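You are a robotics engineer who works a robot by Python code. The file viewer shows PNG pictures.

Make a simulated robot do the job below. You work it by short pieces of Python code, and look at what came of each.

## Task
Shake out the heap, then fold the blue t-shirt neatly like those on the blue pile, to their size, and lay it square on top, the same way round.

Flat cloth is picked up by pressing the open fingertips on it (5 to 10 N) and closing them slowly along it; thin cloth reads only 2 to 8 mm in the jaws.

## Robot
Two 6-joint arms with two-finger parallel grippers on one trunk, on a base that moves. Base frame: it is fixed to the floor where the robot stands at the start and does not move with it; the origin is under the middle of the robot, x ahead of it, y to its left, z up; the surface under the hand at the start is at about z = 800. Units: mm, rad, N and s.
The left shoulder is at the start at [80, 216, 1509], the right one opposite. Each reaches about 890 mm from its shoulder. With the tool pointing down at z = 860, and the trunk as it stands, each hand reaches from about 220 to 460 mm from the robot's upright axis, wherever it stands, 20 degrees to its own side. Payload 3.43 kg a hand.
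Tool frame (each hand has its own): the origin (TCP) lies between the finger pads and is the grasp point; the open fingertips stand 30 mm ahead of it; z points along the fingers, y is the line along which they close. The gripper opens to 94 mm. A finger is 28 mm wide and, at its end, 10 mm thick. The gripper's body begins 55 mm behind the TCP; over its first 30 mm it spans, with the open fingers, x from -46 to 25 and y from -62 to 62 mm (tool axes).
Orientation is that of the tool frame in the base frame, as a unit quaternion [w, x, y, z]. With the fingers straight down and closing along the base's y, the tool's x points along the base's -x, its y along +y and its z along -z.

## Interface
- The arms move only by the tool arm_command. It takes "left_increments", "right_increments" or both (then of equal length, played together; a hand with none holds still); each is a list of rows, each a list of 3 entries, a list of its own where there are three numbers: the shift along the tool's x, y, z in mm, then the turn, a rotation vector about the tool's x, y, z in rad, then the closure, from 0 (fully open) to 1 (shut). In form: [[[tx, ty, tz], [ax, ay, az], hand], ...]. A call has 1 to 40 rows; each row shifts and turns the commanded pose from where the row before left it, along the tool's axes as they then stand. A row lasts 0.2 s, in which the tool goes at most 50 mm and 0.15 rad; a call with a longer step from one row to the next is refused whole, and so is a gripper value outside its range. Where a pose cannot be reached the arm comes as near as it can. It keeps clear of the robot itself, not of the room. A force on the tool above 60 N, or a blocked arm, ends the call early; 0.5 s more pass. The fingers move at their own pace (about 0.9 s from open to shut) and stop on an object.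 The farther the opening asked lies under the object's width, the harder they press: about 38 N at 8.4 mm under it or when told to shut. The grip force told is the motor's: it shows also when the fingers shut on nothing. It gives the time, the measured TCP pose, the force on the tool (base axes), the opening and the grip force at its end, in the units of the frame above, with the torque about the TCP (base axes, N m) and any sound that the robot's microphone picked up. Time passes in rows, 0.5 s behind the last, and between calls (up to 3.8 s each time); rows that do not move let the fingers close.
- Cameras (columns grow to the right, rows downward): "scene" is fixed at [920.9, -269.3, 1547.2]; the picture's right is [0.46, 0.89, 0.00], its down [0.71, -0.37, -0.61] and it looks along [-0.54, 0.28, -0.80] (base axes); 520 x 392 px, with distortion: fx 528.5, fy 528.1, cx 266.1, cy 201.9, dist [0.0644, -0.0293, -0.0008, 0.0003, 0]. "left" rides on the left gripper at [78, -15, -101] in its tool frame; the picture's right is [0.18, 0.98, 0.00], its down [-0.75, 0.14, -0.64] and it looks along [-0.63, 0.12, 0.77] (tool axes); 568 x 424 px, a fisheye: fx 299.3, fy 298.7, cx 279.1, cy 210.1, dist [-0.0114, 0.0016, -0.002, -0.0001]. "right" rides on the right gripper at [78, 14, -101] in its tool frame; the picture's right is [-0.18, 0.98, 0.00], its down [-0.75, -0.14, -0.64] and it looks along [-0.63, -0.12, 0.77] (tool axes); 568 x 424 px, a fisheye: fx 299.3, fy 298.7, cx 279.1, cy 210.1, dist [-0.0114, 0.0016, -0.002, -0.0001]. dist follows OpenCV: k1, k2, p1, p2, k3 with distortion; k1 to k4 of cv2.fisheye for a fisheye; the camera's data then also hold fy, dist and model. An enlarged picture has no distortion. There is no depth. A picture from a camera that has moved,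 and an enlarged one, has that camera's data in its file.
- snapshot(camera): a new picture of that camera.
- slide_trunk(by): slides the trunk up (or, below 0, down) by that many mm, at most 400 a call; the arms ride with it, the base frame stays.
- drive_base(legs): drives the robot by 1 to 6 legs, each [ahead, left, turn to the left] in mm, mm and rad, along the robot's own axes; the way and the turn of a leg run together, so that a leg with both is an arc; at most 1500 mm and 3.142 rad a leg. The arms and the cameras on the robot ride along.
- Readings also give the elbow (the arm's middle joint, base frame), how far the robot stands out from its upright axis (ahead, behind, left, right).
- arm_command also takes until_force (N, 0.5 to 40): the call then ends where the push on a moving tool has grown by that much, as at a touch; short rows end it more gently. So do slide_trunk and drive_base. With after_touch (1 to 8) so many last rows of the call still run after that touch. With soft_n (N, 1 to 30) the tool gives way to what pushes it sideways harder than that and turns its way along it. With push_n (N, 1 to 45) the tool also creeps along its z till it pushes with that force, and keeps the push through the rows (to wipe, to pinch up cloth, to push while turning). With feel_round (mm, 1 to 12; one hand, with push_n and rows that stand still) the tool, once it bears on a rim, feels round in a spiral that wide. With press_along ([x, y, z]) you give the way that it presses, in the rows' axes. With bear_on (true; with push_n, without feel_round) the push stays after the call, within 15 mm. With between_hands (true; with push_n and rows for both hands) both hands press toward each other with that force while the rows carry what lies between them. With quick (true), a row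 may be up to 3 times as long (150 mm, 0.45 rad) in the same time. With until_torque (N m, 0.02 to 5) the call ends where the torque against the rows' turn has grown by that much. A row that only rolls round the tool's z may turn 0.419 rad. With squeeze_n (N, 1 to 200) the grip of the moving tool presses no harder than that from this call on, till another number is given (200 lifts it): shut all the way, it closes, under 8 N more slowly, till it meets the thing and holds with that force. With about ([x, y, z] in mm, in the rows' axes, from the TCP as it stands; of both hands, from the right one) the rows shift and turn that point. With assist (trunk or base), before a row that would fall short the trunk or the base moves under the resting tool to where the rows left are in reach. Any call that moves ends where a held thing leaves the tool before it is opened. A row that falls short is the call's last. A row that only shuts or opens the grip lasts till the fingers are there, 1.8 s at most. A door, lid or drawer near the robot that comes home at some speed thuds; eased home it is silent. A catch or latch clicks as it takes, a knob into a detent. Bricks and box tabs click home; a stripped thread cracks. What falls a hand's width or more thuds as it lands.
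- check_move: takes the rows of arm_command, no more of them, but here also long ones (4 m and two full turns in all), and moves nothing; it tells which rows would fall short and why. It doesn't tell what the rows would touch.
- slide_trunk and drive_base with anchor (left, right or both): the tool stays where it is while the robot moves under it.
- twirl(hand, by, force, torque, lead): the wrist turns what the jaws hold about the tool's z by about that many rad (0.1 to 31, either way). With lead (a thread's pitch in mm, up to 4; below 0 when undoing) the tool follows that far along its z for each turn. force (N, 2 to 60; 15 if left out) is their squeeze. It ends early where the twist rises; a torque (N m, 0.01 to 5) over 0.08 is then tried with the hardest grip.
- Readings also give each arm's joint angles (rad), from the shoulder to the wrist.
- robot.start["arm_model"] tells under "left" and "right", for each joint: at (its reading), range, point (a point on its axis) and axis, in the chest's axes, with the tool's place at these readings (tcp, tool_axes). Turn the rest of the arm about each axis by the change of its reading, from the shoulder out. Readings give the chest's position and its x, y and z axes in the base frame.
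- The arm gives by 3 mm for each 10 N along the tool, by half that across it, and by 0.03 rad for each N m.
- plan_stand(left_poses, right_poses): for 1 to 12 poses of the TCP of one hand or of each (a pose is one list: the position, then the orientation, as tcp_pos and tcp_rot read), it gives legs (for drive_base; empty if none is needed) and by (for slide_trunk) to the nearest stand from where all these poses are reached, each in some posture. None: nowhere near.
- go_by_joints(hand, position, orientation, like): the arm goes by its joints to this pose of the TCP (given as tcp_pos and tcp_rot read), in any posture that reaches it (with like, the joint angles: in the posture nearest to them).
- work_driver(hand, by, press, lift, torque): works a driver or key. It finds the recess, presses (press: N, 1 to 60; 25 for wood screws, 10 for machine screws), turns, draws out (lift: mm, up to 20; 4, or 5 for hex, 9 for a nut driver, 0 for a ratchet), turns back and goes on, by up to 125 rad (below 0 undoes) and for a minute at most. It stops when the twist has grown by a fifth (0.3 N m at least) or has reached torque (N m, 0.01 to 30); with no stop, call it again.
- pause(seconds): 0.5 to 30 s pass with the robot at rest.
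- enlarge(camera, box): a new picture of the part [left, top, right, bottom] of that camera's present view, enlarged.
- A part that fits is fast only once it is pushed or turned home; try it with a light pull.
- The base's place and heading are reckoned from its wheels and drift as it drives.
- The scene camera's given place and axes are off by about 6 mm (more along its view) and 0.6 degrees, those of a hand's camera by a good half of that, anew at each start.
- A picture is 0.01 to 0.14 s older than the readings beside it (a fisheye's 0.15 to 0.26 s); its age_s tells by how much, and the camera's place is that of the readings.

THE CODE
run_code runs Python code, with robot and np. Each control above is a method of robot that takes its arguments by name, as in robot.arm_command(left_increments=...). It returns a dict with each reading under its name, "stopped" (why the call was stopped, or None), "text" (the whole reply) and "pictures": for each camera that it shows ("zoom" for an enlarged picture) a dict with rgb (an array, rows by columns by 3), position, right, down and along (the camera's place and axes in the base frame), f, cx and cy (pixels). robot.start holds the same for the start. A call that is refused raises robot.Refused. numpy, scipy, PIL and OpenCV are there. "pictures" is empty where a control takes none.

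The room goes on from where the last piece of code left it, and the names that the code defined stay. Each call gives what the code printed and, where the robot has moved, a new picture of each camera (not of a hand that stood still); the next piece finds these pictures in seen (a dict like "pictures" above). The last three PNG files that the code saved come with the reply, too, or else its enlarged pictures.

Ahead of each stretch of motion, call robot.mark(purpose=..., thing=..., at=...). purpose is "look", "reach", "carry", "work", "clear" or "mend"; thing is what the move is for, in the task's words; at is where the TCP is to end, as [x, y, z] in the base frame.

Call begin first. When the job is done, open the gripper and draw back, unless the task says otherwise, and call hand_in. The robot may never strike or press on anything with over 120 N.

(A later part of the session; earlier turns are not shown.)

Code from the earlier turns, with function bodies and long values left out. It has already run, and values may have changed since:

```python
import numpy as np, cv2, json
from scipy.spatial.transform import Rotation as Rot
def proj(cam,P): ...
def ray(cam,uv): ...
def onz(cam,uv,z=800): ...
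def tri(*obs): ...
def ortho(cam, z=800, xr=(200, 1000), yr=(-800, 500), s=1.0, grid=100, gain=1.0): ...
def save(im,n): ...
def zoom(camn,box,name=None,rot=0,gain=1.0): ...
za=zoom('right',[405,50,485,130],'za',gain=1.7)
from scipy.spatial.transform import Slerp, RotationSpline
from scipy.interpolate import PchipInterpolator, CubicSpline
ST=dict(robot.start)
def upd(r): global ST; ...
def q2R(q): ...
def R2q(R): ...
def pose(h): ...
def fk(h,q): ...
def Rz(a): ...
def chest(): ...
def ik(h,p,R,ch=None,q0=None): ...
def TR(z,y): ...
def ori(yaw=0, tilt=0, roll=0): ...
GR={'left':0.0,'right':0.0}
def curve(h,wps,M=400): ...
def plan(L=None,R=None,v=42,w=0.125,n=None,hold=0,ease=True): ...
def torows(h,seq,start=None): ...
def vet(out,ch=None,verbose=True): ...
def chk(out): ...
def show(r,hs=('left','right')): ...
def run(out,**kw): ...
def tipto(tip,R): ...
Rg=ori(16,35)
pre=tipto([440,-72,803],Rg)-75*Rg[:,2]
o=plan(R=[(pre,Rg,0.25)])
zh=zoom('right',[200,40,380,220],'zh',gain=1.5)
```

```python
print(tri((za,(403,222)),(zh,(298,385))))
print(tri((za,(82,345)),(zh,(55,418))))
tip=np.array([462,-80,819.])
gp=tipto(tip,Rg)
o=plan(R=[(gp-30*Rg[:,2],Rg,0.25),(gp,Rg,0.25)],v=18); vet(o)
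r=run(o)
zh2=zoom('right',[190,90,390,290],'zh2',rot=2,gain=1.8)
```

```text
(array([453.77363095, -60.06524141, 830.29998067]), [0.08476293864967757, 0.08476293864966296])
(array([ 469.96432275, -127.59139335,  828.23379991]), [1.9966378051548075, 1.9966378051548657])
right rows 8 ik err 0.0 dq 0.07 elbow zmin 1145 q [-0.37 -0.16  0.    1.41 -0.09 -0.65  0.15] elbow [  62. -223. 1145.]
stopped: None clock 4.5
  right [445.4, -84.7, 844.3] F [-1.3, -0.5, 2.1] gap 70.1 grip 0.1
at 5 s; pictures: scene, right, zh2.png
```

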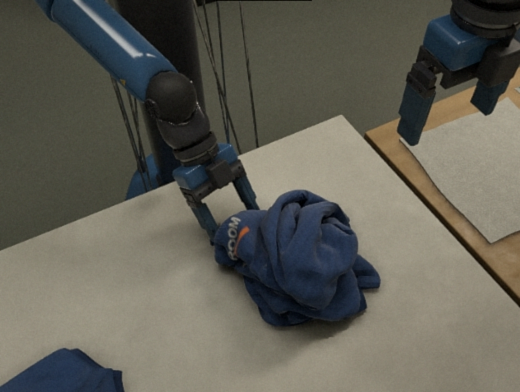

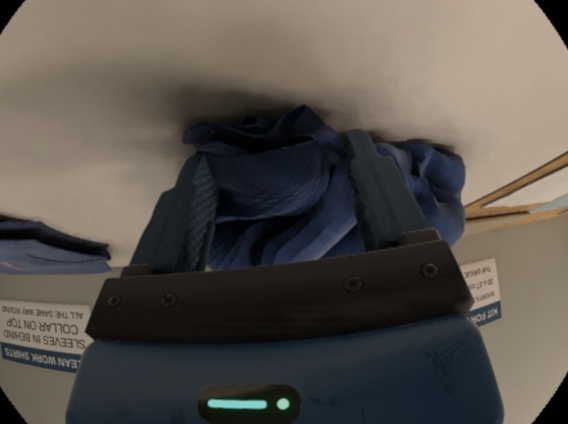

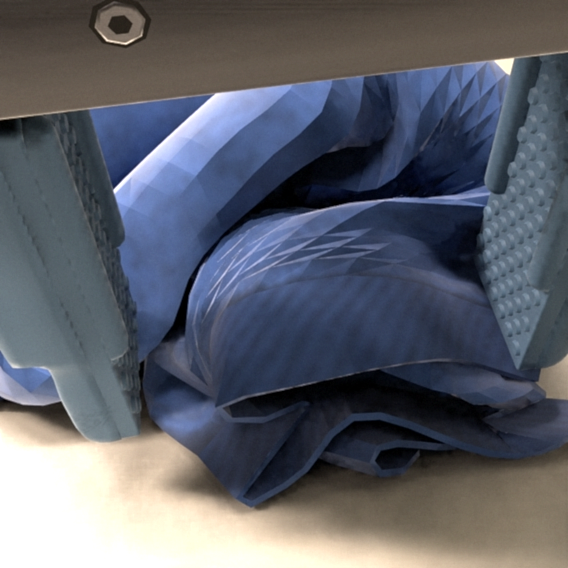

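```python
p,R=pose('right')
seq=[(p+R[:,2]*min(4,i*1.5),R,g) for i,g in enumerate([0.35,0.47,0.6,0.72,0.85,1,1,1],1)]
r=run({'right':seq})
zh3=zoom('right',[190,90,390,290],'zh3',rot=2,gain=1.8)
```

```text
stopped: None clock 12.3
  right [447.1, -84.0, 841.1] F [-0.9, -0.2, 2.3] gap 7.4 grip 11.6
at 12 s; pictures: scene, right, zh3.png
```

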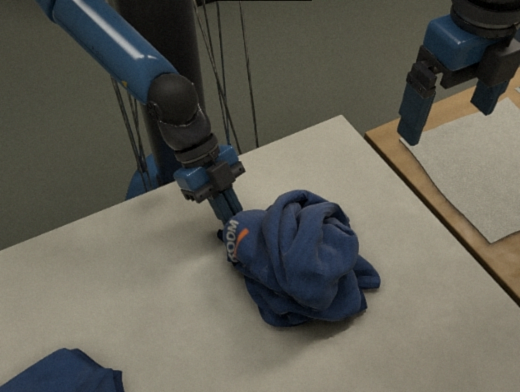

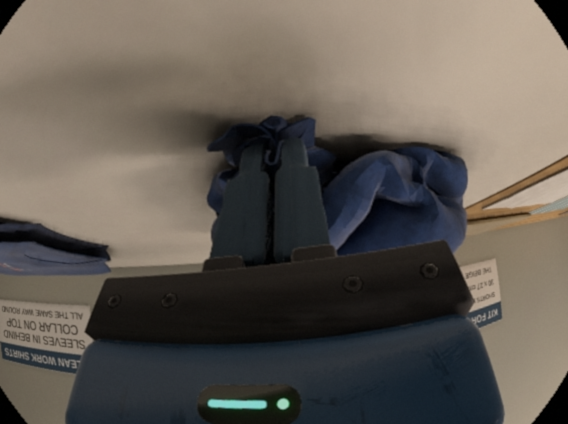

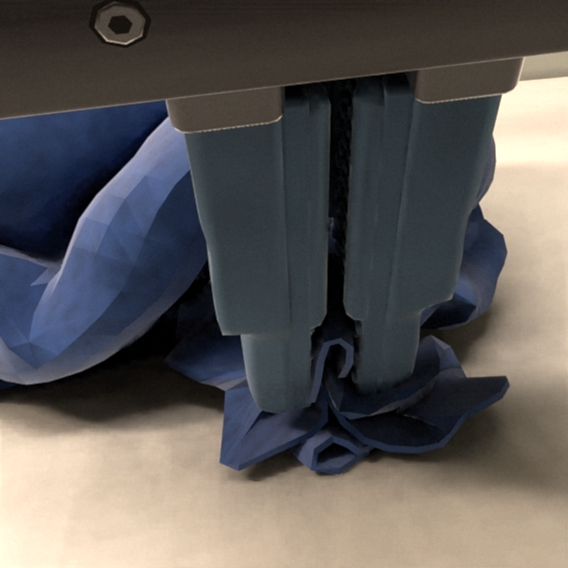

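```python
o=plan(R=[([475,-80,1000],ori(16,40),1),([560,-80,1330],ori(16,58),1),([600,-90,1600],ori(16,70),1)],
       L=[([610,160,1170],ori(-15,15),0),([570,230,1260],ori(-45,55),0),([540,260,1330],ori(-70,85),0)]); vet(o); c_=chk(o)
```

```text
left rows 24 ik err 0.0 dq 0.11 elbow zmin 1175 q [ 0.54  0.41  0.    1.79  1.62 -1.78 -0.94] elbow [ 232.  308. 1191.]
right rows 24 ik err 0.0 dq 0.12 elbow zmin 1144 q [-0.21  1.02  0.    2.19  0.07 -1.99  0.01] elbow [ 400. -146. 1351.]
check: every row is in reach
at 12 s; pictures: scene
```

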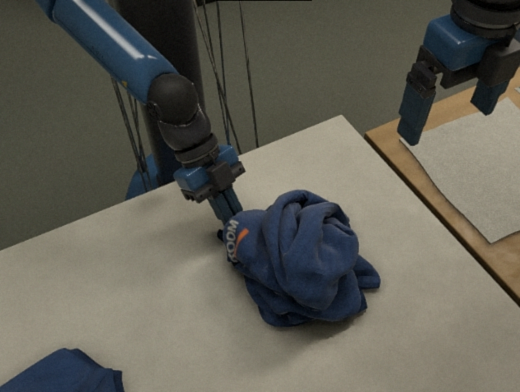

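```python
robot.mark(purpose='work',thing='blue t-shirt (lift out of the heap)',at=[600,-90,1600])
r=run(o)
```

```text
stopped: None clock 17.5
  left [539.5, 260.3, 1330.6] F [1.2, 0.2, -2.5] gap 93.9 grip 0.2
  right [606.1, -88.2, 1598.6] F [-0.6, 0.0, -2.4] gap 6.2 grip 7.2
at 18 s; pictures: scene, right, left
```

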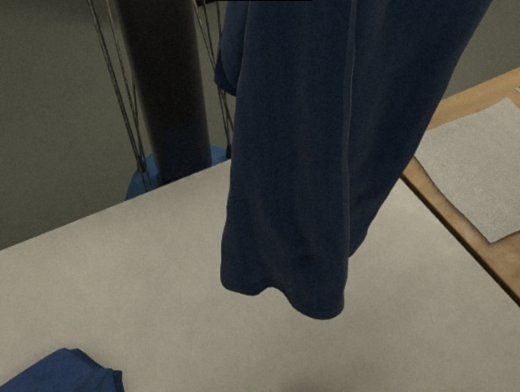

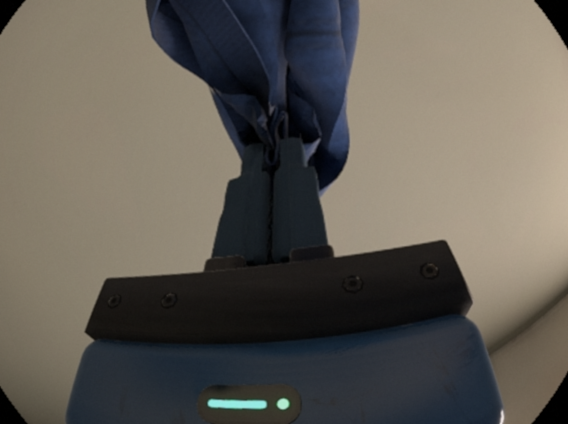

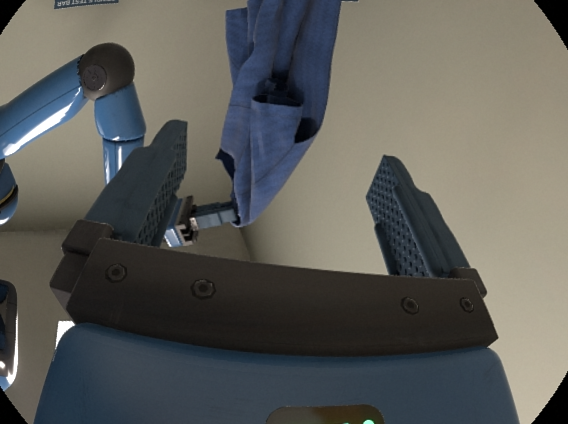

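```python
l1=zoom('left',[160,0,390,230],'l1',rot=2,gain=1.7)
r1=zoom('right',[130,0,370,200],'r1',rot=2,gain=2.0)
r2=zoom('right',[60,0,500,10],'r2',rot=2,gain=2.0)
```

```text
at 21 s; pictures: l1.png, r1.png, r2.png
```

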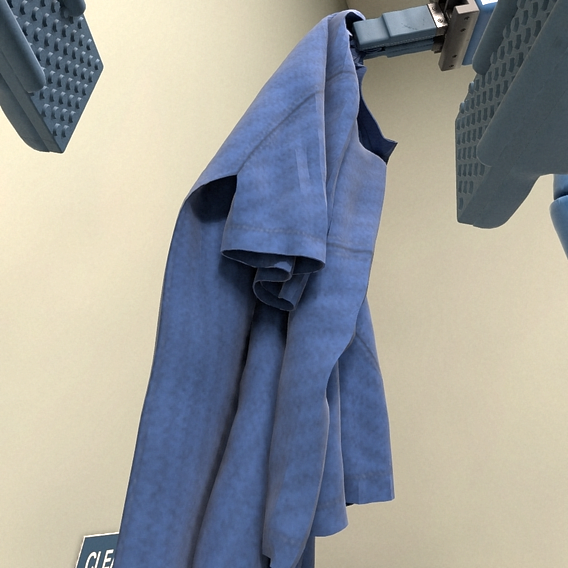

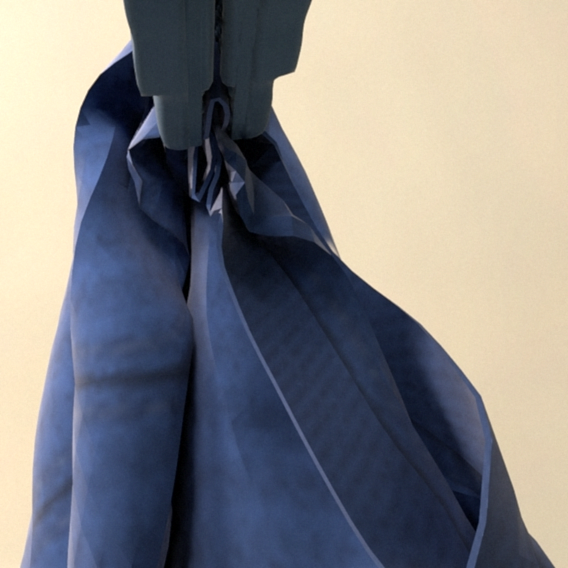

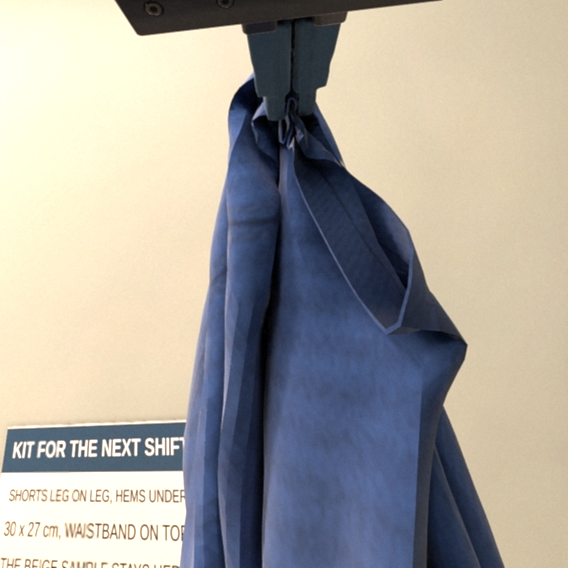

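```python
def U(uv,n=568): return (n-1-uv[0],n-1-uv[1])
print(tri((l1,U((397,143))),(r2,U((467,347)))))
print(tri((l1,U((386,163))),(r2,U((390,333)))))
print(tri((l1,U((397,143))),(r2,U((390,333)))))
l2=zoom('left',[200,70,300,200],'l2',rot=2,gain=1.9)
l3=zoom('left',[100,0,500,10],'l3',rot=2,gain=1.8)
r3=zoom('right',[0,0,568,424],'r3',rot=2,gain=2.0)
for c in(l3,r3): print({a:(b if a!='rgb' else b.shape) for a,b in c.items()})
```

```text
(array([ 591.1862871 , -128.32979629, 1498.51663414]), [6.503240593717184, 6.503240593717009])
(array([ 603.84325672, -112.8332588 , 1482.48443409]), [5.66696737652576, 5.666967376525939])
(array([ 591.55002278, -110.21210197, 1495.65929691]), [0.18552358838768998, 0.1855235883877414])
{'position': array([ 488.8,  356.5, 1262. ]), 'right': array([ 0.9177,  0.3512, -0.1856]), 'down': array([-0.0611,  0.5863,  0.8078]), 'along': array([ 0.3926, -0.73  ,  0.5594]), 'f': 272.2, 'cx': 237.6, 'cy': 549.9, 'age_s': 0.191, 'rgb': (568, 568, 3)}
{'position': array([ 485. , -109.3, 1560.6]), 'right': array([-0.2139,  0.9611,  0.1746]), 'down': array([-0.2846, -0.2323,  0.9301]), 'along': array([0.9345, 0.1493, 0.3234]), 'f': 132.4, 'cx': 283.8, 'cy': 283.8, 'age_s': 0.208, 'rgb': (568, 568, 3)}
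at 21 s; pictures: l2.png, l3.png, r3.png
```

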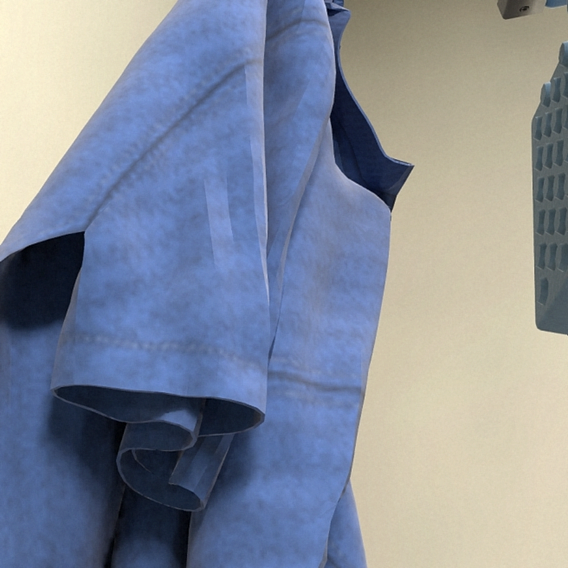

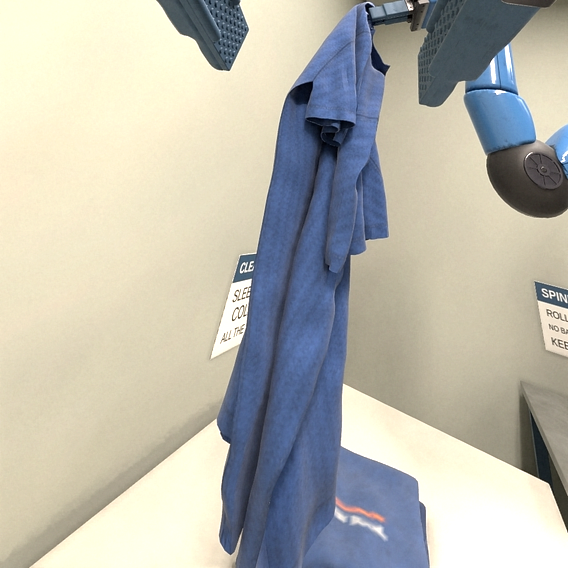

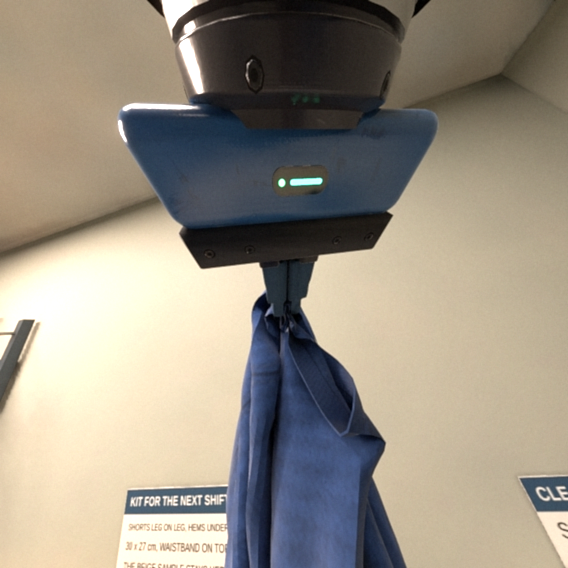

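```python
l4=zoom('left',[215,160,285,230],'l4',rot=2,gain=1.9)
r4=zoom('right',[250,0,400,150],'r4',rot=2,gain=2.2)
print(tri((l2,U((290,22))),(r1,U((130,378)))))
print(tri((l2,U((255,60))),(r1,U((70,490)))))
print(tri((l2,U((255,60))),(r1,U((76,382)))))
print(tri((l2,U((225,80))),(r1,U((35,520)))))
# depth-guess for the other shoulder
for uv in [(392,208),(365,392),(270,375),(265,415),(52,392),(85,235)]:
    d=ray(l2,U(uv)); print(uv,[np.round(l2['position']+d*(y-l2['position'][1])/d[1]) for y in(-30,-80,-130)])
```

```text
(array([ 633.86072377,  -46.79973868, 1526.33663511]), [4.99581861834978, 4.995818618349773])
(array([ 639.7176851 ,  -26.87590166, 1499.25485422]), [1.6068890471835802, 1.6068890471835824])
(array([ 644.0318895 ,  -33.67774465, 1514.13356279]), [7.427133499230235, 7.4271334992305515])
(array([ 646.95111452,  -14.29660439, 1487.18146832]), [2.327014300033636, 2.3270143000334738])
(392, 208) [array([ 580.,  -30., 1439.]), array([ 592.,  -80., 1462.]), array([ 604., -130., 1485.])]
(365, 392) [array([ 585.,  -30., 1374.]), array([ 597.,  -80., 1388.]), array([ 609., -130., 1403.])]
(270, 375) [array([ 618.,  -30., 1377.]), array([ 634.,  -80., 1392.]), array([ 651., -130., 1406.])]
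(265, 415) [array([ 618.,  -30., 1363.]), array([ 634.,  -80., 1377.]), array([ 651., -130., 1390.])]
(52, 392) [array([ 699.,  -30., 1364.]), array([ 726.,  -80., 1378.]), array([ 753., -130., 1391.])]
(85, 235) [array([ 700.,  -30., 1425.]), array([ 727.,  -80., 1446.]), array([ 755., -130., 1467.])]
at 21 s; pictures: l4.png, r4.png
```

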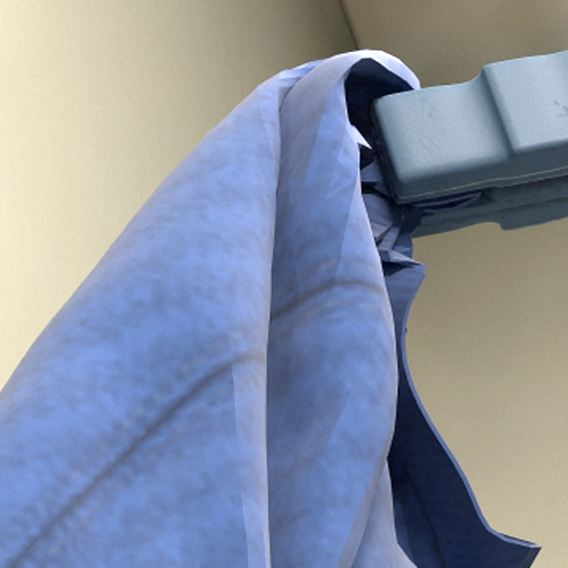

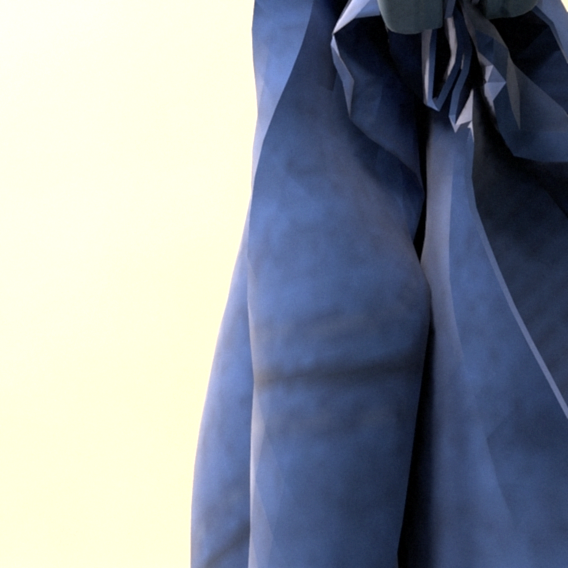

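```python
print(tri((l4,U((383,285))),(r4,U((255,378)))))
print(tri((l4,U((262,355))),(r4,U((245,520)))))
sh=tri((l4,U((383,285))),(r4,U((255,378))))[0]
Rl=ori(-55,102)
preL=sh+np.array([0,0,-8])-110*Rl[:,2]
o=plan(L=[(preL,Rl,0.5)]); vet(o); c_=chk(o); print(preL)
def boxpts(p,R):
    pts=[]
    for (x0,x1,y0,y1,z0,z1) in [(-14,14,-20,20,-55,30),(-46,25,-62,62,-85,-55),(-46,35,-72,72,-140,-85),(40,100,-35,35,-135,-80),(-45,45,-45,45,-230,-140)]:
        g=np.array(np.meshgrid(np.linspace(x0,x1,6),np.linspace(y0,y1,8),np.linspace(z0,z1,6))).reshape(3,-1).T
        pts.append(g@R.T+p)
    return np.vstack(pts)
from scipy.spatial import cKDTree
def gapH(a,b): return cKDTree(boxpts(*a)).query(boxpts(*b))[0].min()
for az in(-45,-55,-65):
  for t in (90,102,112):
    R_=ori(az,t); print(az,t,round(gapH(pose('right'),(sh+[0,0,-8]-3*R_[:,2],R_))),round(ik('left',sh,R_)[1],1))
```

```text
(array([ 616.88218735,  -42.64826174, 1528.12916209]), [0.8685947865597434, 0.8685947865594322])
(array([ 638.14650991,  -28.23947943, 1501.60749104]), [0.3993864971849384, 0.39938649718511954])
left rows 10 ik err 0.0 dq 0.11 elbow zmin 1181 q [-0.02  0.41  0.    2.24  1.09 -1.1  -0.44] elbow [ 259.  213. 1191.]
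check: every row is in reach
[ 555.1675217   45.489415  1497.2588761]
-45 90 28 0.0
-45 102 36 0.0
-45 112 32 0.0
-55 90 32 0.0
-55 102 36 0.0
-55 112 32 0.0
-65 90 41 0.0
-65 102 36 0.0
-65 112 32 0.0
at 21 s; pictures: scene
```

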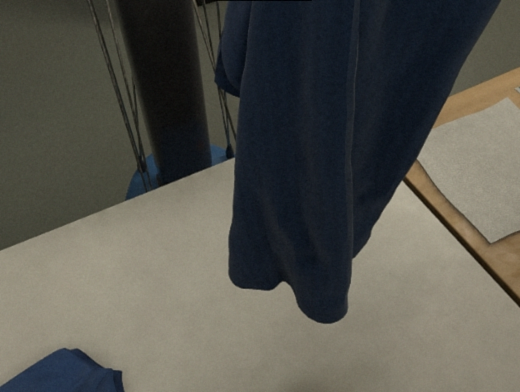

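```python
robot.mark(purpose='reach',thing='blue t-shirt (left shoulder)',at=(sh+[0,0,-8]).tolist())
r=run(o)
l5=zoom('left',[170,20,390,240],'l5',rot=2,gain=1.9)
r5=zoom('right',[250,0,400,150],'r5',rot=2,gain=2.2)
```

```text
stopped: None clock 23.1
  left [555.5, 45.6, 1497.2] F [0.9, -1.1, -1.9] gap 48.0 grip 0.0
at 23 s; pictures: scene, left, l5.png, r5.png
```

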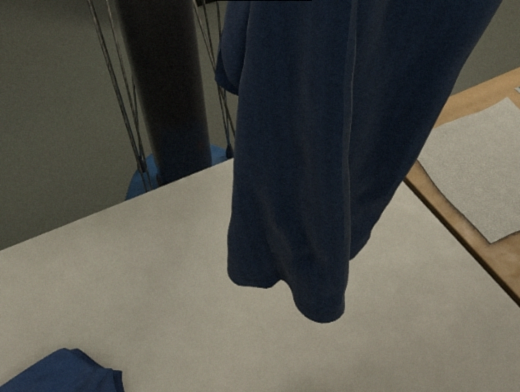

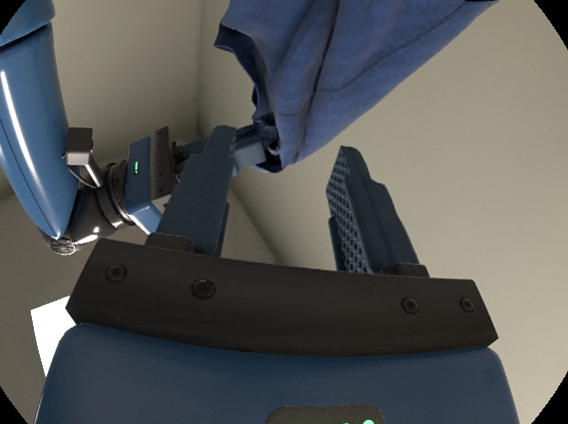

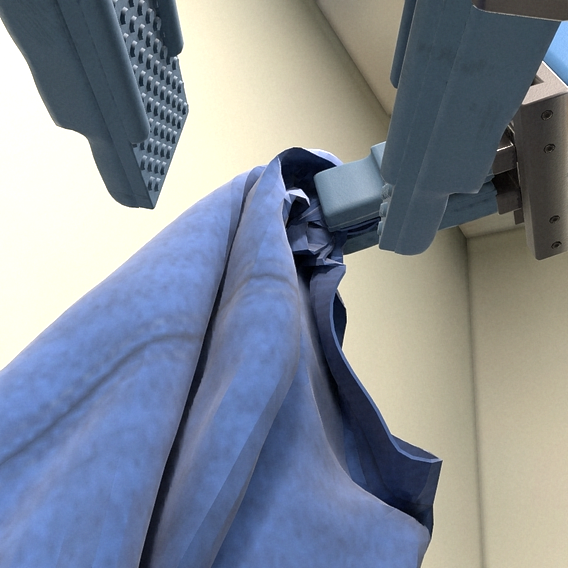

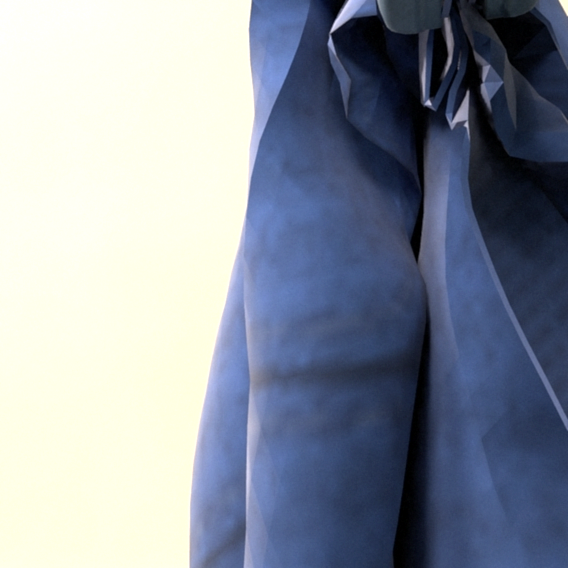

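```python
sh,e=tri((l5,U((275,276))),(r5,U((252,378)))); print(sh,e)
gl=sh+np.array([0,0,-3])-3*Rl[:,2]-5*Rl[:,1]
o=plan(L=[(gl-45*Rl[:,2],Rl,0.58),(gl,Rl,0.58)],v=22); vet(o)
r=run(o)
l6=zoom('left',[170,60,390,280],'l6',rot=2,gain=1.9)
r6=zoom('right',[200,0,420,180],'r6',rot=2,gain=2.2)
```

```text
[ 621.91245652  -40.29001079 1525.85477699] [0.45447936397905403, 0.45447936397898986]
left rows 8 ik err 0.0 dq 0.05 elbow zmin 1192 q [-0.22  0.59  0.    2.    0.92 -0.98 -0.44] elbow [ 308.  166. 1229.]
stopped: None clock 25.1
  left [616.1, -41.2, 1521.5] F [-1.7, -1.0, -1.7] gap 40.9 grip 0.0
at 27 s; pictures: scene, left, l6.png, r6.png
```

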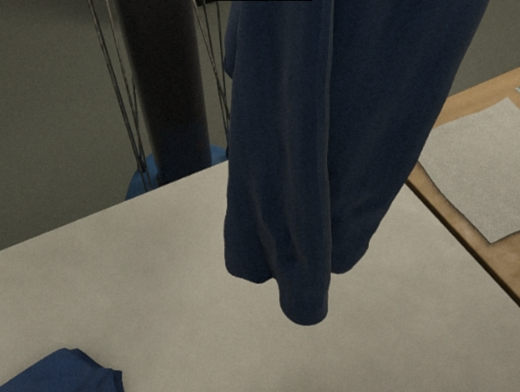

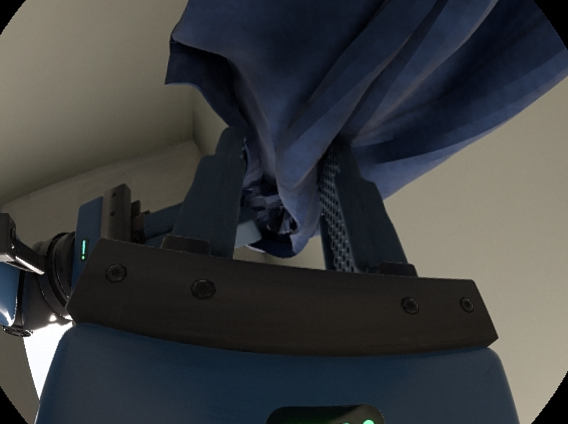

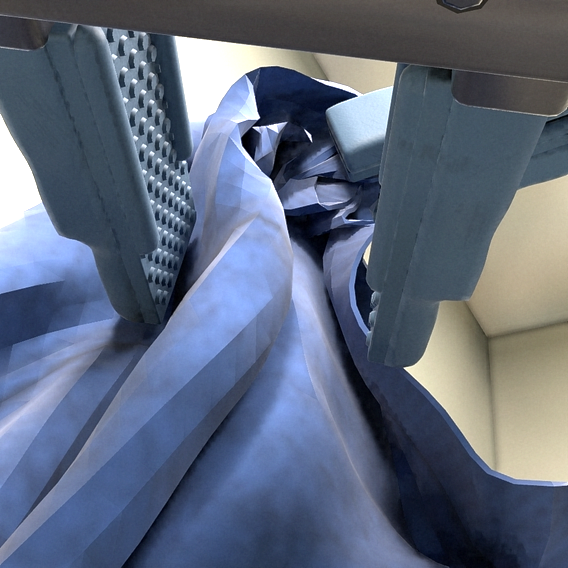

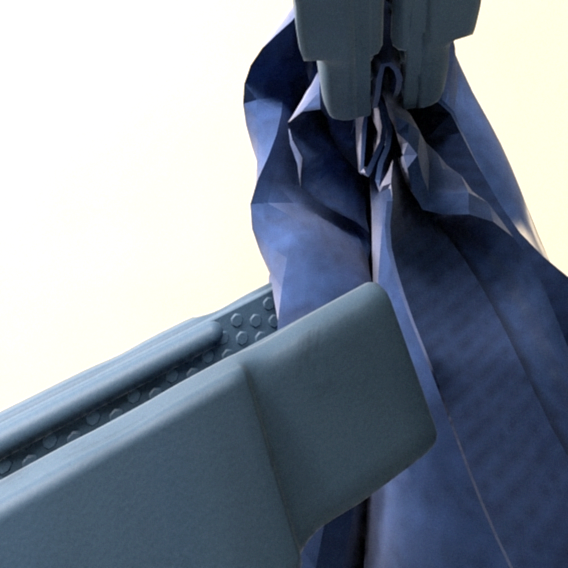

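```python
p,R=pose('left')
seq=[(p+R[:,2]*min(4,i*2),R,g) for i,g in enumerate([0.68,0.82,1,1,1,1],1)]
r=run({'left':seq})
l6=zoom('left',[170,60,390,280],'l6',rot=2,gain=1.9)
```

```text
stopped: None clock 29.2
  left [618.2, -44.6, 1522.5] F [-1.6, -1.4, -0.8] gap 3.7 grip 38.3
at 30 s; pictures: scene, left, l6.png
```

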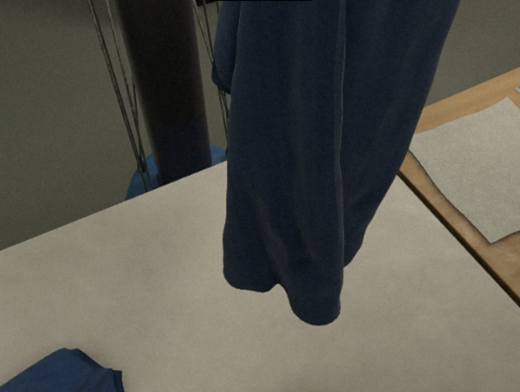

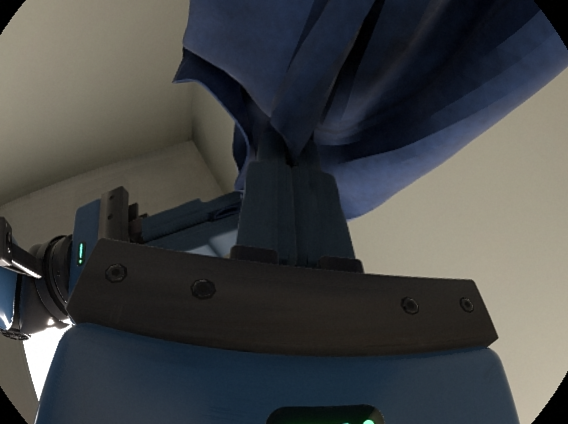

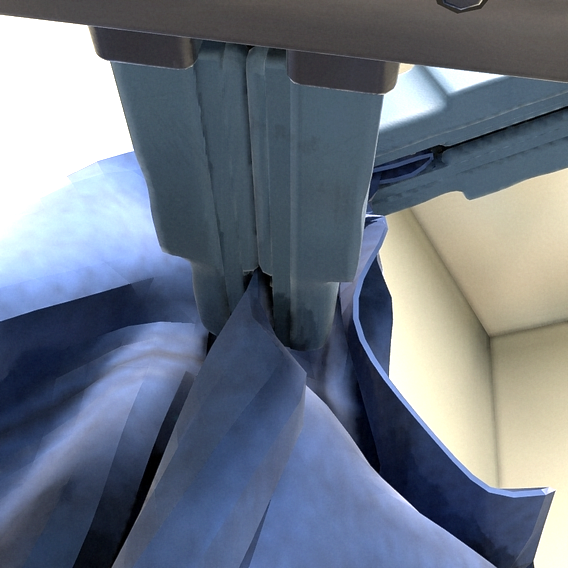

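```python
pr,Rr=pose('right'); pl,Rl_=pose('left')
o=plan(R=[(pr,Rr,0.45),(pr-70*Rr[:,2],Rr,0.5),([490,-170,1450],ori(25,80),0.4),([480,-160,1200],ori(40,90),0.3)],
       L=[(pl,Rl_,1),(pl+[0,8,0],Rl_,1),([610,10,1560],ori(-40,88,45),1),([600,50,1600],ori(-20,75,90),1)])
# let the fingers open before the hand leaves
o['right']=[(pr,Rr,0.5)]*3+[(p,R,min(g,0.5)) for p,R,g in o['right']]; o['left']=[(pl,Rl_,1)]*3+o['left']
vet(o); c_=chk(o)
print([round(gapH(a[:2],b[:2])) for a,b in zip(o['left'],o['right'])])
```

```text
left rows 24 ik err 0.0 dq 0.10 elbow zmin 1229 q [-0.29  0.97  0.    2.2   0.06 -1.86 -1.57] elbow [ 387.  126. 1334.]
right rows 24 ik err 32.7 dq 0.18 elbow zmin 1144 q [ 0.3  -0.27  0.    2.12  1.4  -1.03 -1.25] elbow [  22. -197. 1150.]
check: right hand would fall short: row 6, 7 (row 6: joint 5 at its end (1 is at the shoulder); short by 42.0 mm and 0.0 rad; another posture of the arm reaches the last pose; with assist the robot looks for a place from which the rows are in reach)
[32, 32, 32, 32, 36, 66, 81, 83, 86, 92, 99, 110, 124, 141, 158, 175, 196, 220, 248, 278, 310, 343, 364, 372]
at 30 s; pictures: scene
```

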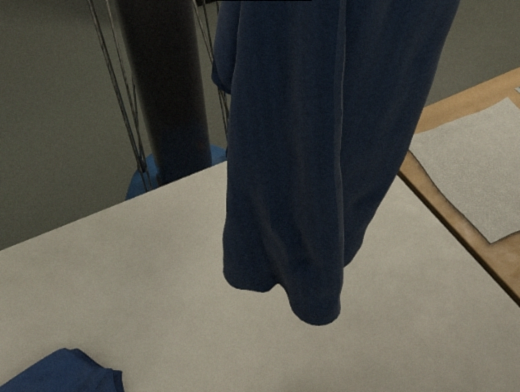

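```python
o=plan(R=[([590,-110,1612],ori(14,78),0.5),([570,-200,1580],ori(15,84),0.5),([520,-220,1400],ori(25,88),0.4),([480,-160,1200],ori(40,90),0.3)],
       L=[(pl+[0,3,0],Rl_,1),(pl+[-2,20,8],ori(-52,100,8),1),([608,25,1570],ori(-35,85,55),1),([600,50,1600],ori(-20,75,90),1)])
o['right']=[(pr,Rr,0.5)]*3+[(p,R,min(0.5,g)) for p,R,g in o['right']]; o['left']=[(pl,Rl_,1)]*3+o['left']
vet(o); c_=chk(o)
print([round(gapH(a[:2],b[:2])) for a,b in zip(o['left'],o['right'])])
```

```text
left rows 24 ik err 0.0 dq 0.10 elbow zmin 1229 q [-0.29  0.97  0.    2.2   0.06 -1.86 -1.57] elbow [ 387.  126. 1334.]
right rows 24 ik err 0.0 dq 0.15 elbow zmin 1145 q [ 0.3  -0.27  0.    2.12  1.4  -1.03 -1.25] elbow [  22. -197. 1150.]
check: every row is in reach
[32, 32, 32, 36, 45, 54, 78, 112, 123, 133, 142, 154, 168, 181, 194, 209, 227, 248, 270, 293, 319, 346, 365, 372]
at 30 s; pictures: scene
```

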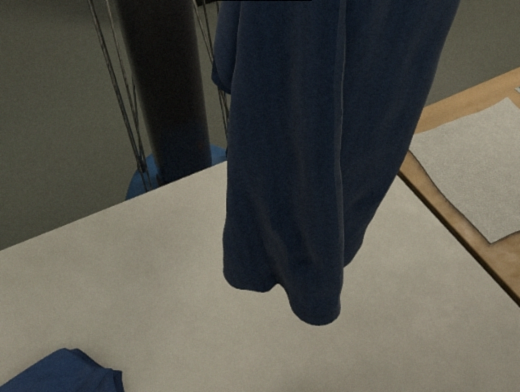

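```python
robot.mark(purpose='reach',thing='blue t-shirt (right shoulder)',at=[590,-20,1230])
r=run(o)
r7=zoom('right',[100,0,460,260],'r7',rot=2,gain=1.8)
```

```text
stopped: None clock 36.1
  left [600.0, 49.9, 1600.2] F [-0.2, -1.1, -2.7] gap 3.4 grip 38.6
  right [479.6, -160.4, 1200.0] F [-0.2, -1.1, 1.2] gap 66.3 grip 0.1
at 37 s; pictures: scene, right, left, r7.png
```

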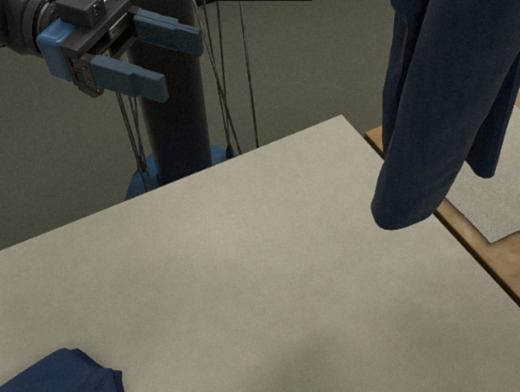

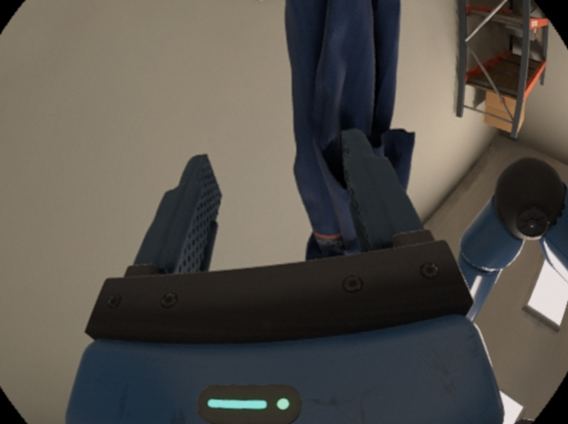

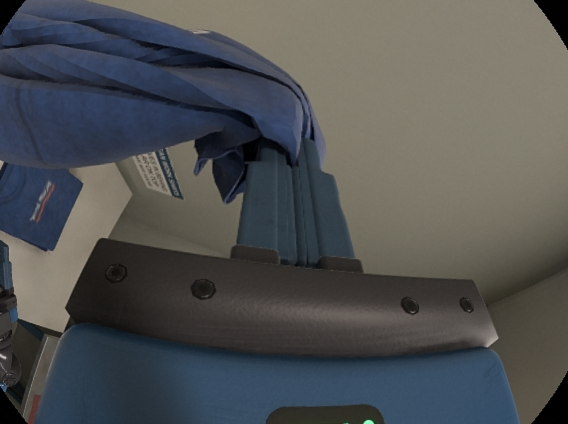

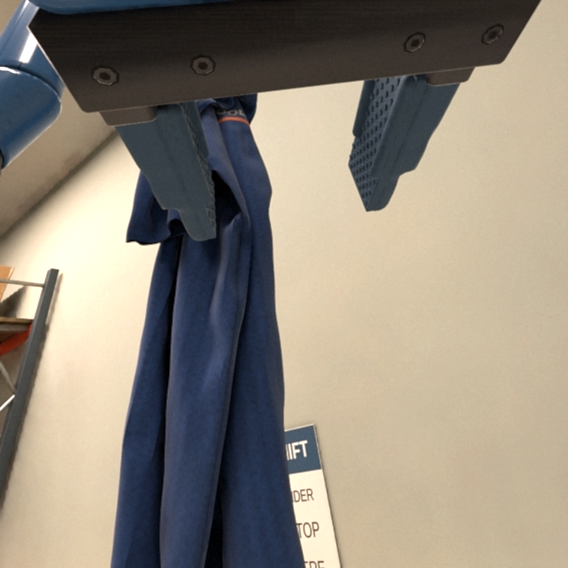

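```python
l7=zoom('left',[150,30,370,250],'l7',rot=1,gain=1.9)
l8=zoom('left',[0,0,300,300],'l8',rot=1,gain=1.9)
r8=zoom('right',[280,110,430,270],'r8',rot=2,gain=2.4)
```

```text
at 38 s; pictures: l7.png, l8.png, r8.png
```

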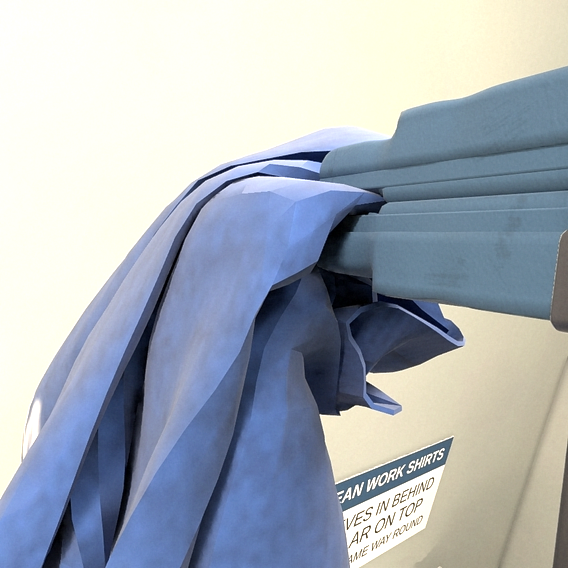

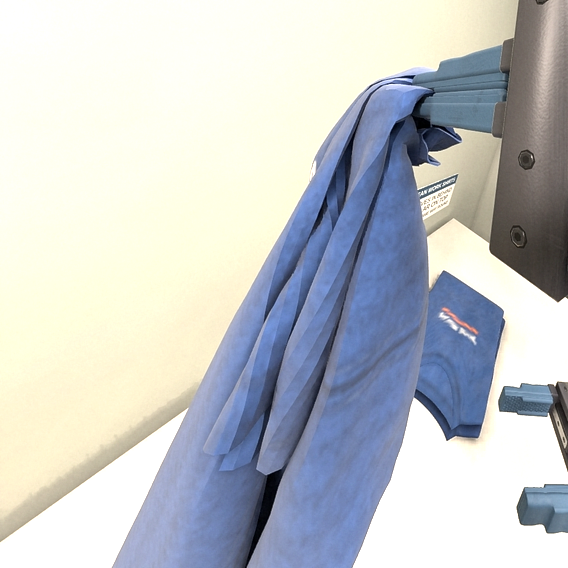

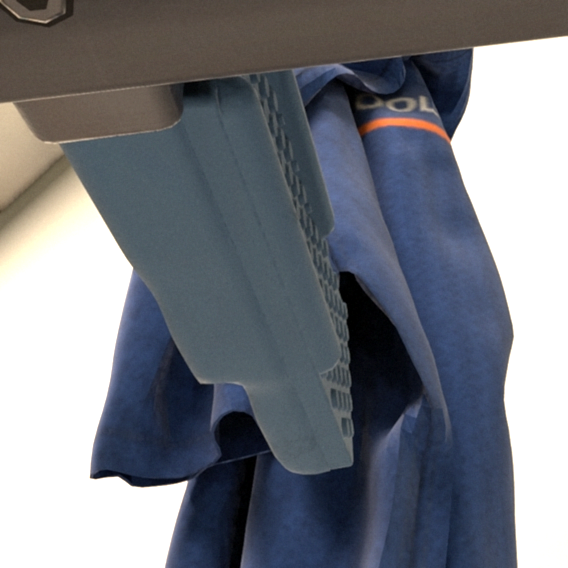

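```python
def U1(uv,n=568): return (n-1-uv[1],uv[0])   # picture turned by rot90 once
l9=zoom('left',[0,60,130,200],'l9',rot=1,gain=1.9)
l10=zoom('left',[0,0,10,424],'l10',rot=1,gain=1.9)
for uv in [(420,338),(328,390),(428,250),(380,500)]:
    d=ray(l8,U1(uv)); 
    for s in (220,260,300,340):
        P=l8['position']+d*s; print(uv,s,np.round(P),np.round(U(proj(r8,P))))
```

```text
(420, 338) 220 [ 583.   34. 1438.] [275. 139.]
(420, 338) 260 [ 593.   12. 1406.] [326. 172.]
(420, 338) 300 [ 602.  -11. 1374.] [383. 209.]
(420, 338) 340 [ 611.  -33. 1343.] [448. 251.]
(328, 390) 220 [ 608.   78. 1422.] [259. 236.]
(328, 390) 260 [ 622.   64. 1388.] [304. 289.]
(328, 390) 300 [ 636.   50. 1353.] [352. 347.]
(328, 390) 340 [ 650.   35. 1318.] [404. 411.]
(428, 250) 220 [ 611.   10. 1471.] [354.  89.]
(428, 250) 260 [ 625.  -17. 1445.] [420. 109.]
(428, 250) 300 [ 640.  -44. 1419.] [490. 130.]
(428, 250) 340 [ 654.  -71. 1393.] [567. 152.]
(380, 500) 220 [ 560.   75. 1411.] [172. 209.]
(380, 500) 260 [ 565.   59. 1374.] [199. 262.]
(380, 500) 300 [ 570.   44. 1337.] [230. 323.]
(380, 500) 340 [ 576.   29. 1301.] [266. 394.]
at 38 s; pictures: l9.png, l10.png
```

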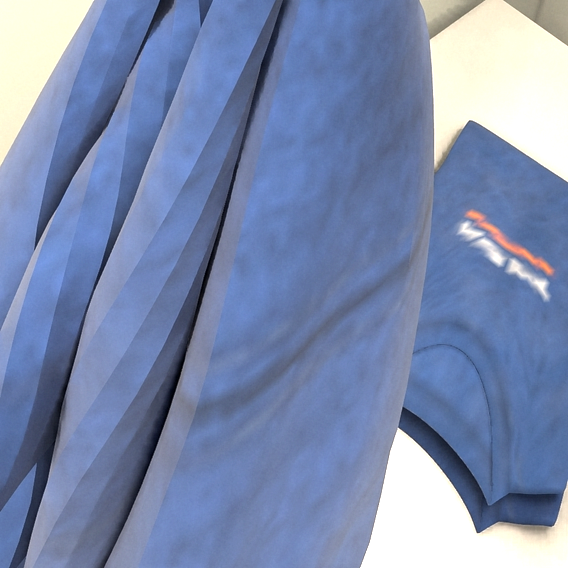

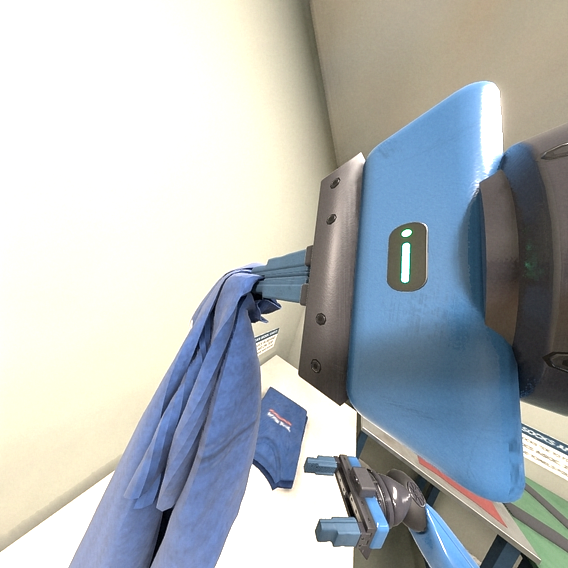

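```python
robot.mark(purpose='reach',thing='blue t-shirt (right shoulder)',at=[575,45,1440])
o=plan(R=[([490,-65,1420],ori(45,90),0.3)]); vet(o); c_=chk(o)
print([round(gapH(pose('left'),b[:2])) for b in o['right']])
r=run(o)
r9=zoom('right',[150,0,430,260],'r9',rot=2,gain=2.2)
```

```text
right rows 9 ik err 0.0 dq 0.15 elbow zmin 1144 q [-0.02  0.14  0.    2.53  0.82 -1.23 -0.34] elbow [ 167. -214. 1155.]
check: every row is in reach
[364, 343, 311, 274, 237, 201, 166, 144, 136]
stopped: None clock 39.9
  right [490.0, -63.8, 1419.1] F [0.2, -1.1, -2.3] gap 66.3 grip 0.2
at 40 s; pictures: scene, right, r9.png
```

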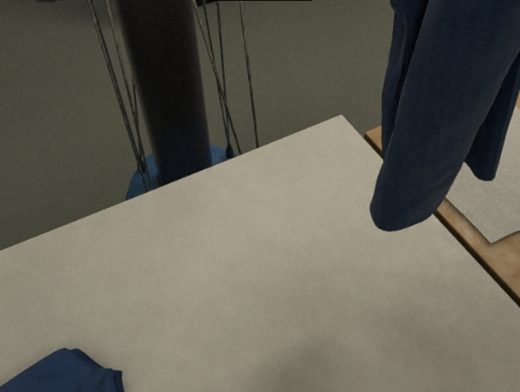

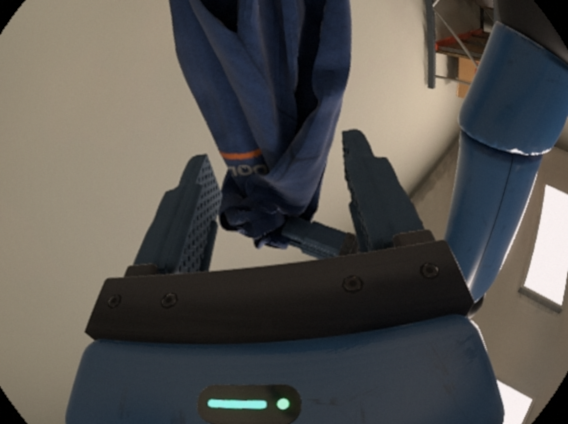

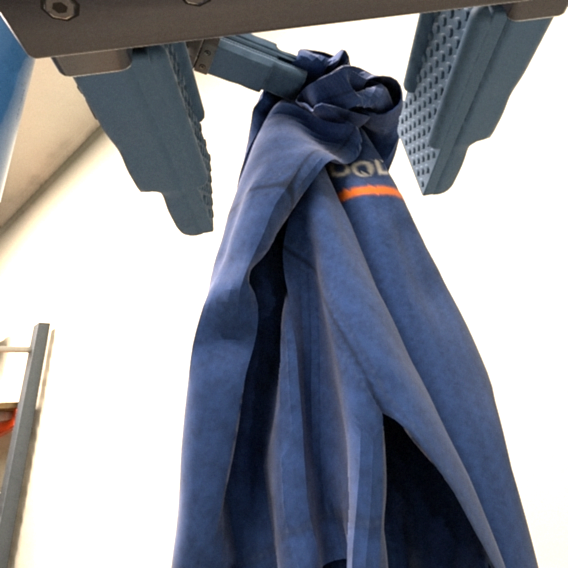

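```python
r10=zoom('right',[210,150,330,260],'r10',rot=2,gain=2.8)
r11=zoom('right',[245,70,365,220],'r11',rot=2,gain=2.6)
l11=zoom('left',[0,60,130,200],'l11',rot=1,gain=1.9)
```

```text
at 40 s; pictures: r10.png, r11.png, l11.png
```

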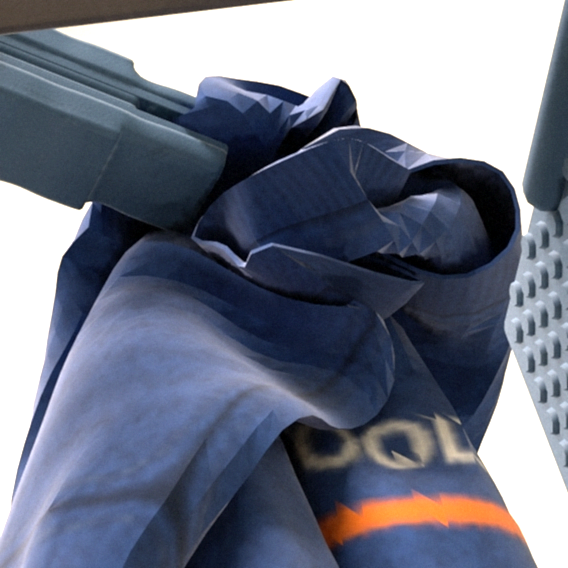

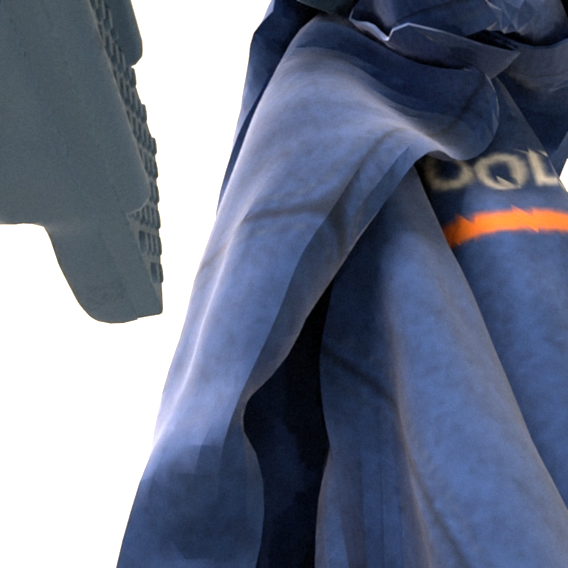

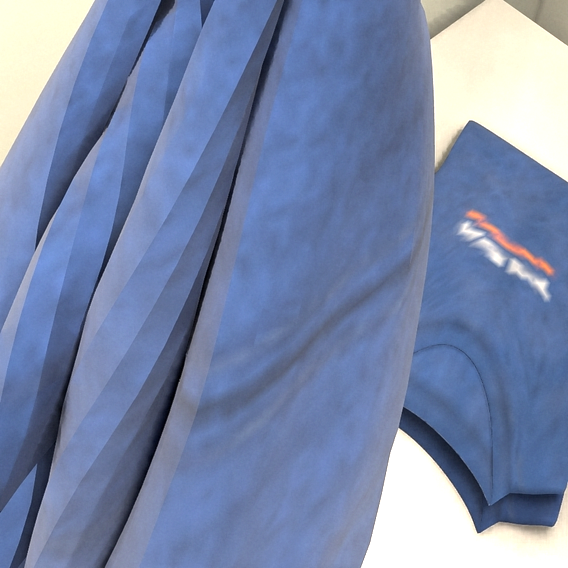

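```python
def match(c1,uv1,c2,poly):
    poly=np.array(poly,float); best=None
    for a,b in zip(poly[:-1],poly[1:]):
        for t in np.linspace(0,1,30):
            p,e=tri((c1,uv1),(c2,a+(b-a)*t))
            if best is None or e[0]<best[1]: best=(np.round(p,1),round(e[0],1),np.round(a+(b-a)*t))
    return best
polyL=[U1(p) for p in [(195,420),(250,385),(310,340),(370,300),(420,255)]]
for uv in [(205,265),(245,218),(285,211),(330,212)]:
    print(uv,match(r11,U(uv),l11,polyL))
for uv in [(330,212),(350,235),(395,130),(260,330)]:
    d=ray(r11,U(uv)); print(uv,[np.round(r11['position']+d*s) for s in (260,280,300,320)])
```

```text
(205, 265) (array([ 576. ,   78.3, 1481.7]), 0.0, array([252., 347.]))
(245, 218) (array([ 573.4,   59.2, 1483.8]), 2.4, array([312., 420.]))
(285, 211) (array([ 576.7,   50.5, 1478.5]), 6.3, array([312., 420.]))
(330, 212) (array([ 580.4,   40.7, 1470.7]), 9.6, array([312., 420.]))
(330, 212) [array([ 574.,   26., 1471.]), array([ 587.,   38., 1481.]), array([ 600.,   50., 1490.]), array([ 613.,   62., 1500.])]
(350, 235) [array([ 579.,   25., 1465.]), array([ 593.,   37., 1474.]), array([ 606.,   49., 1484.]), array([ 619.,   61., 1493.])]
(395, 130) [array([ 581.,    5., 1485.]), array([ 594.,   15., 1496.]), array([ 607.,   25., 1507.]), array([ 620.,   36., 1518.])]
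(260, 330) [array([ 568.,   49., 1448.]), array([ 580.,   63., 1456.]), array([ 592.,   76., 1464.]), array([ 604.,   90., 1472.])]
at 40 s; pictures: none, as the robot has not moved
```

```python
Rr2=ori(75,105)
t2=np.array([584,33,1472.])
o=plan(R=[(t2-75*Rr2[:,2],Rr2,0.55)]); vet(o)
print([round(gapH(pose('left'),b[:2])) for b in o['right']], gapH(pose('left'),(t2,Rr2)))
r=run(o)
r12=zoom('right',[190,20,390,240],'r12',rot=2,gain=2.6)
```

```text
right rows 8 ik err 0.0 dq 0.14 elbow zmin 1156 q [ 0.03  0.44  0.    1.94  1.59 -1.22 -0.8 ] elbow [ 267. -221. 1196.]
[135, 128, 119, 111, 104, 98, 95, 95] 69.56976806879439
stopped: None clock 41.9
  right [564.8, -37.1, 1453.1] F [-1.1, -2.5, -1.7] gap 42.5 grip 0.1
at 42 s; pictures: scene, right, r12.png
```

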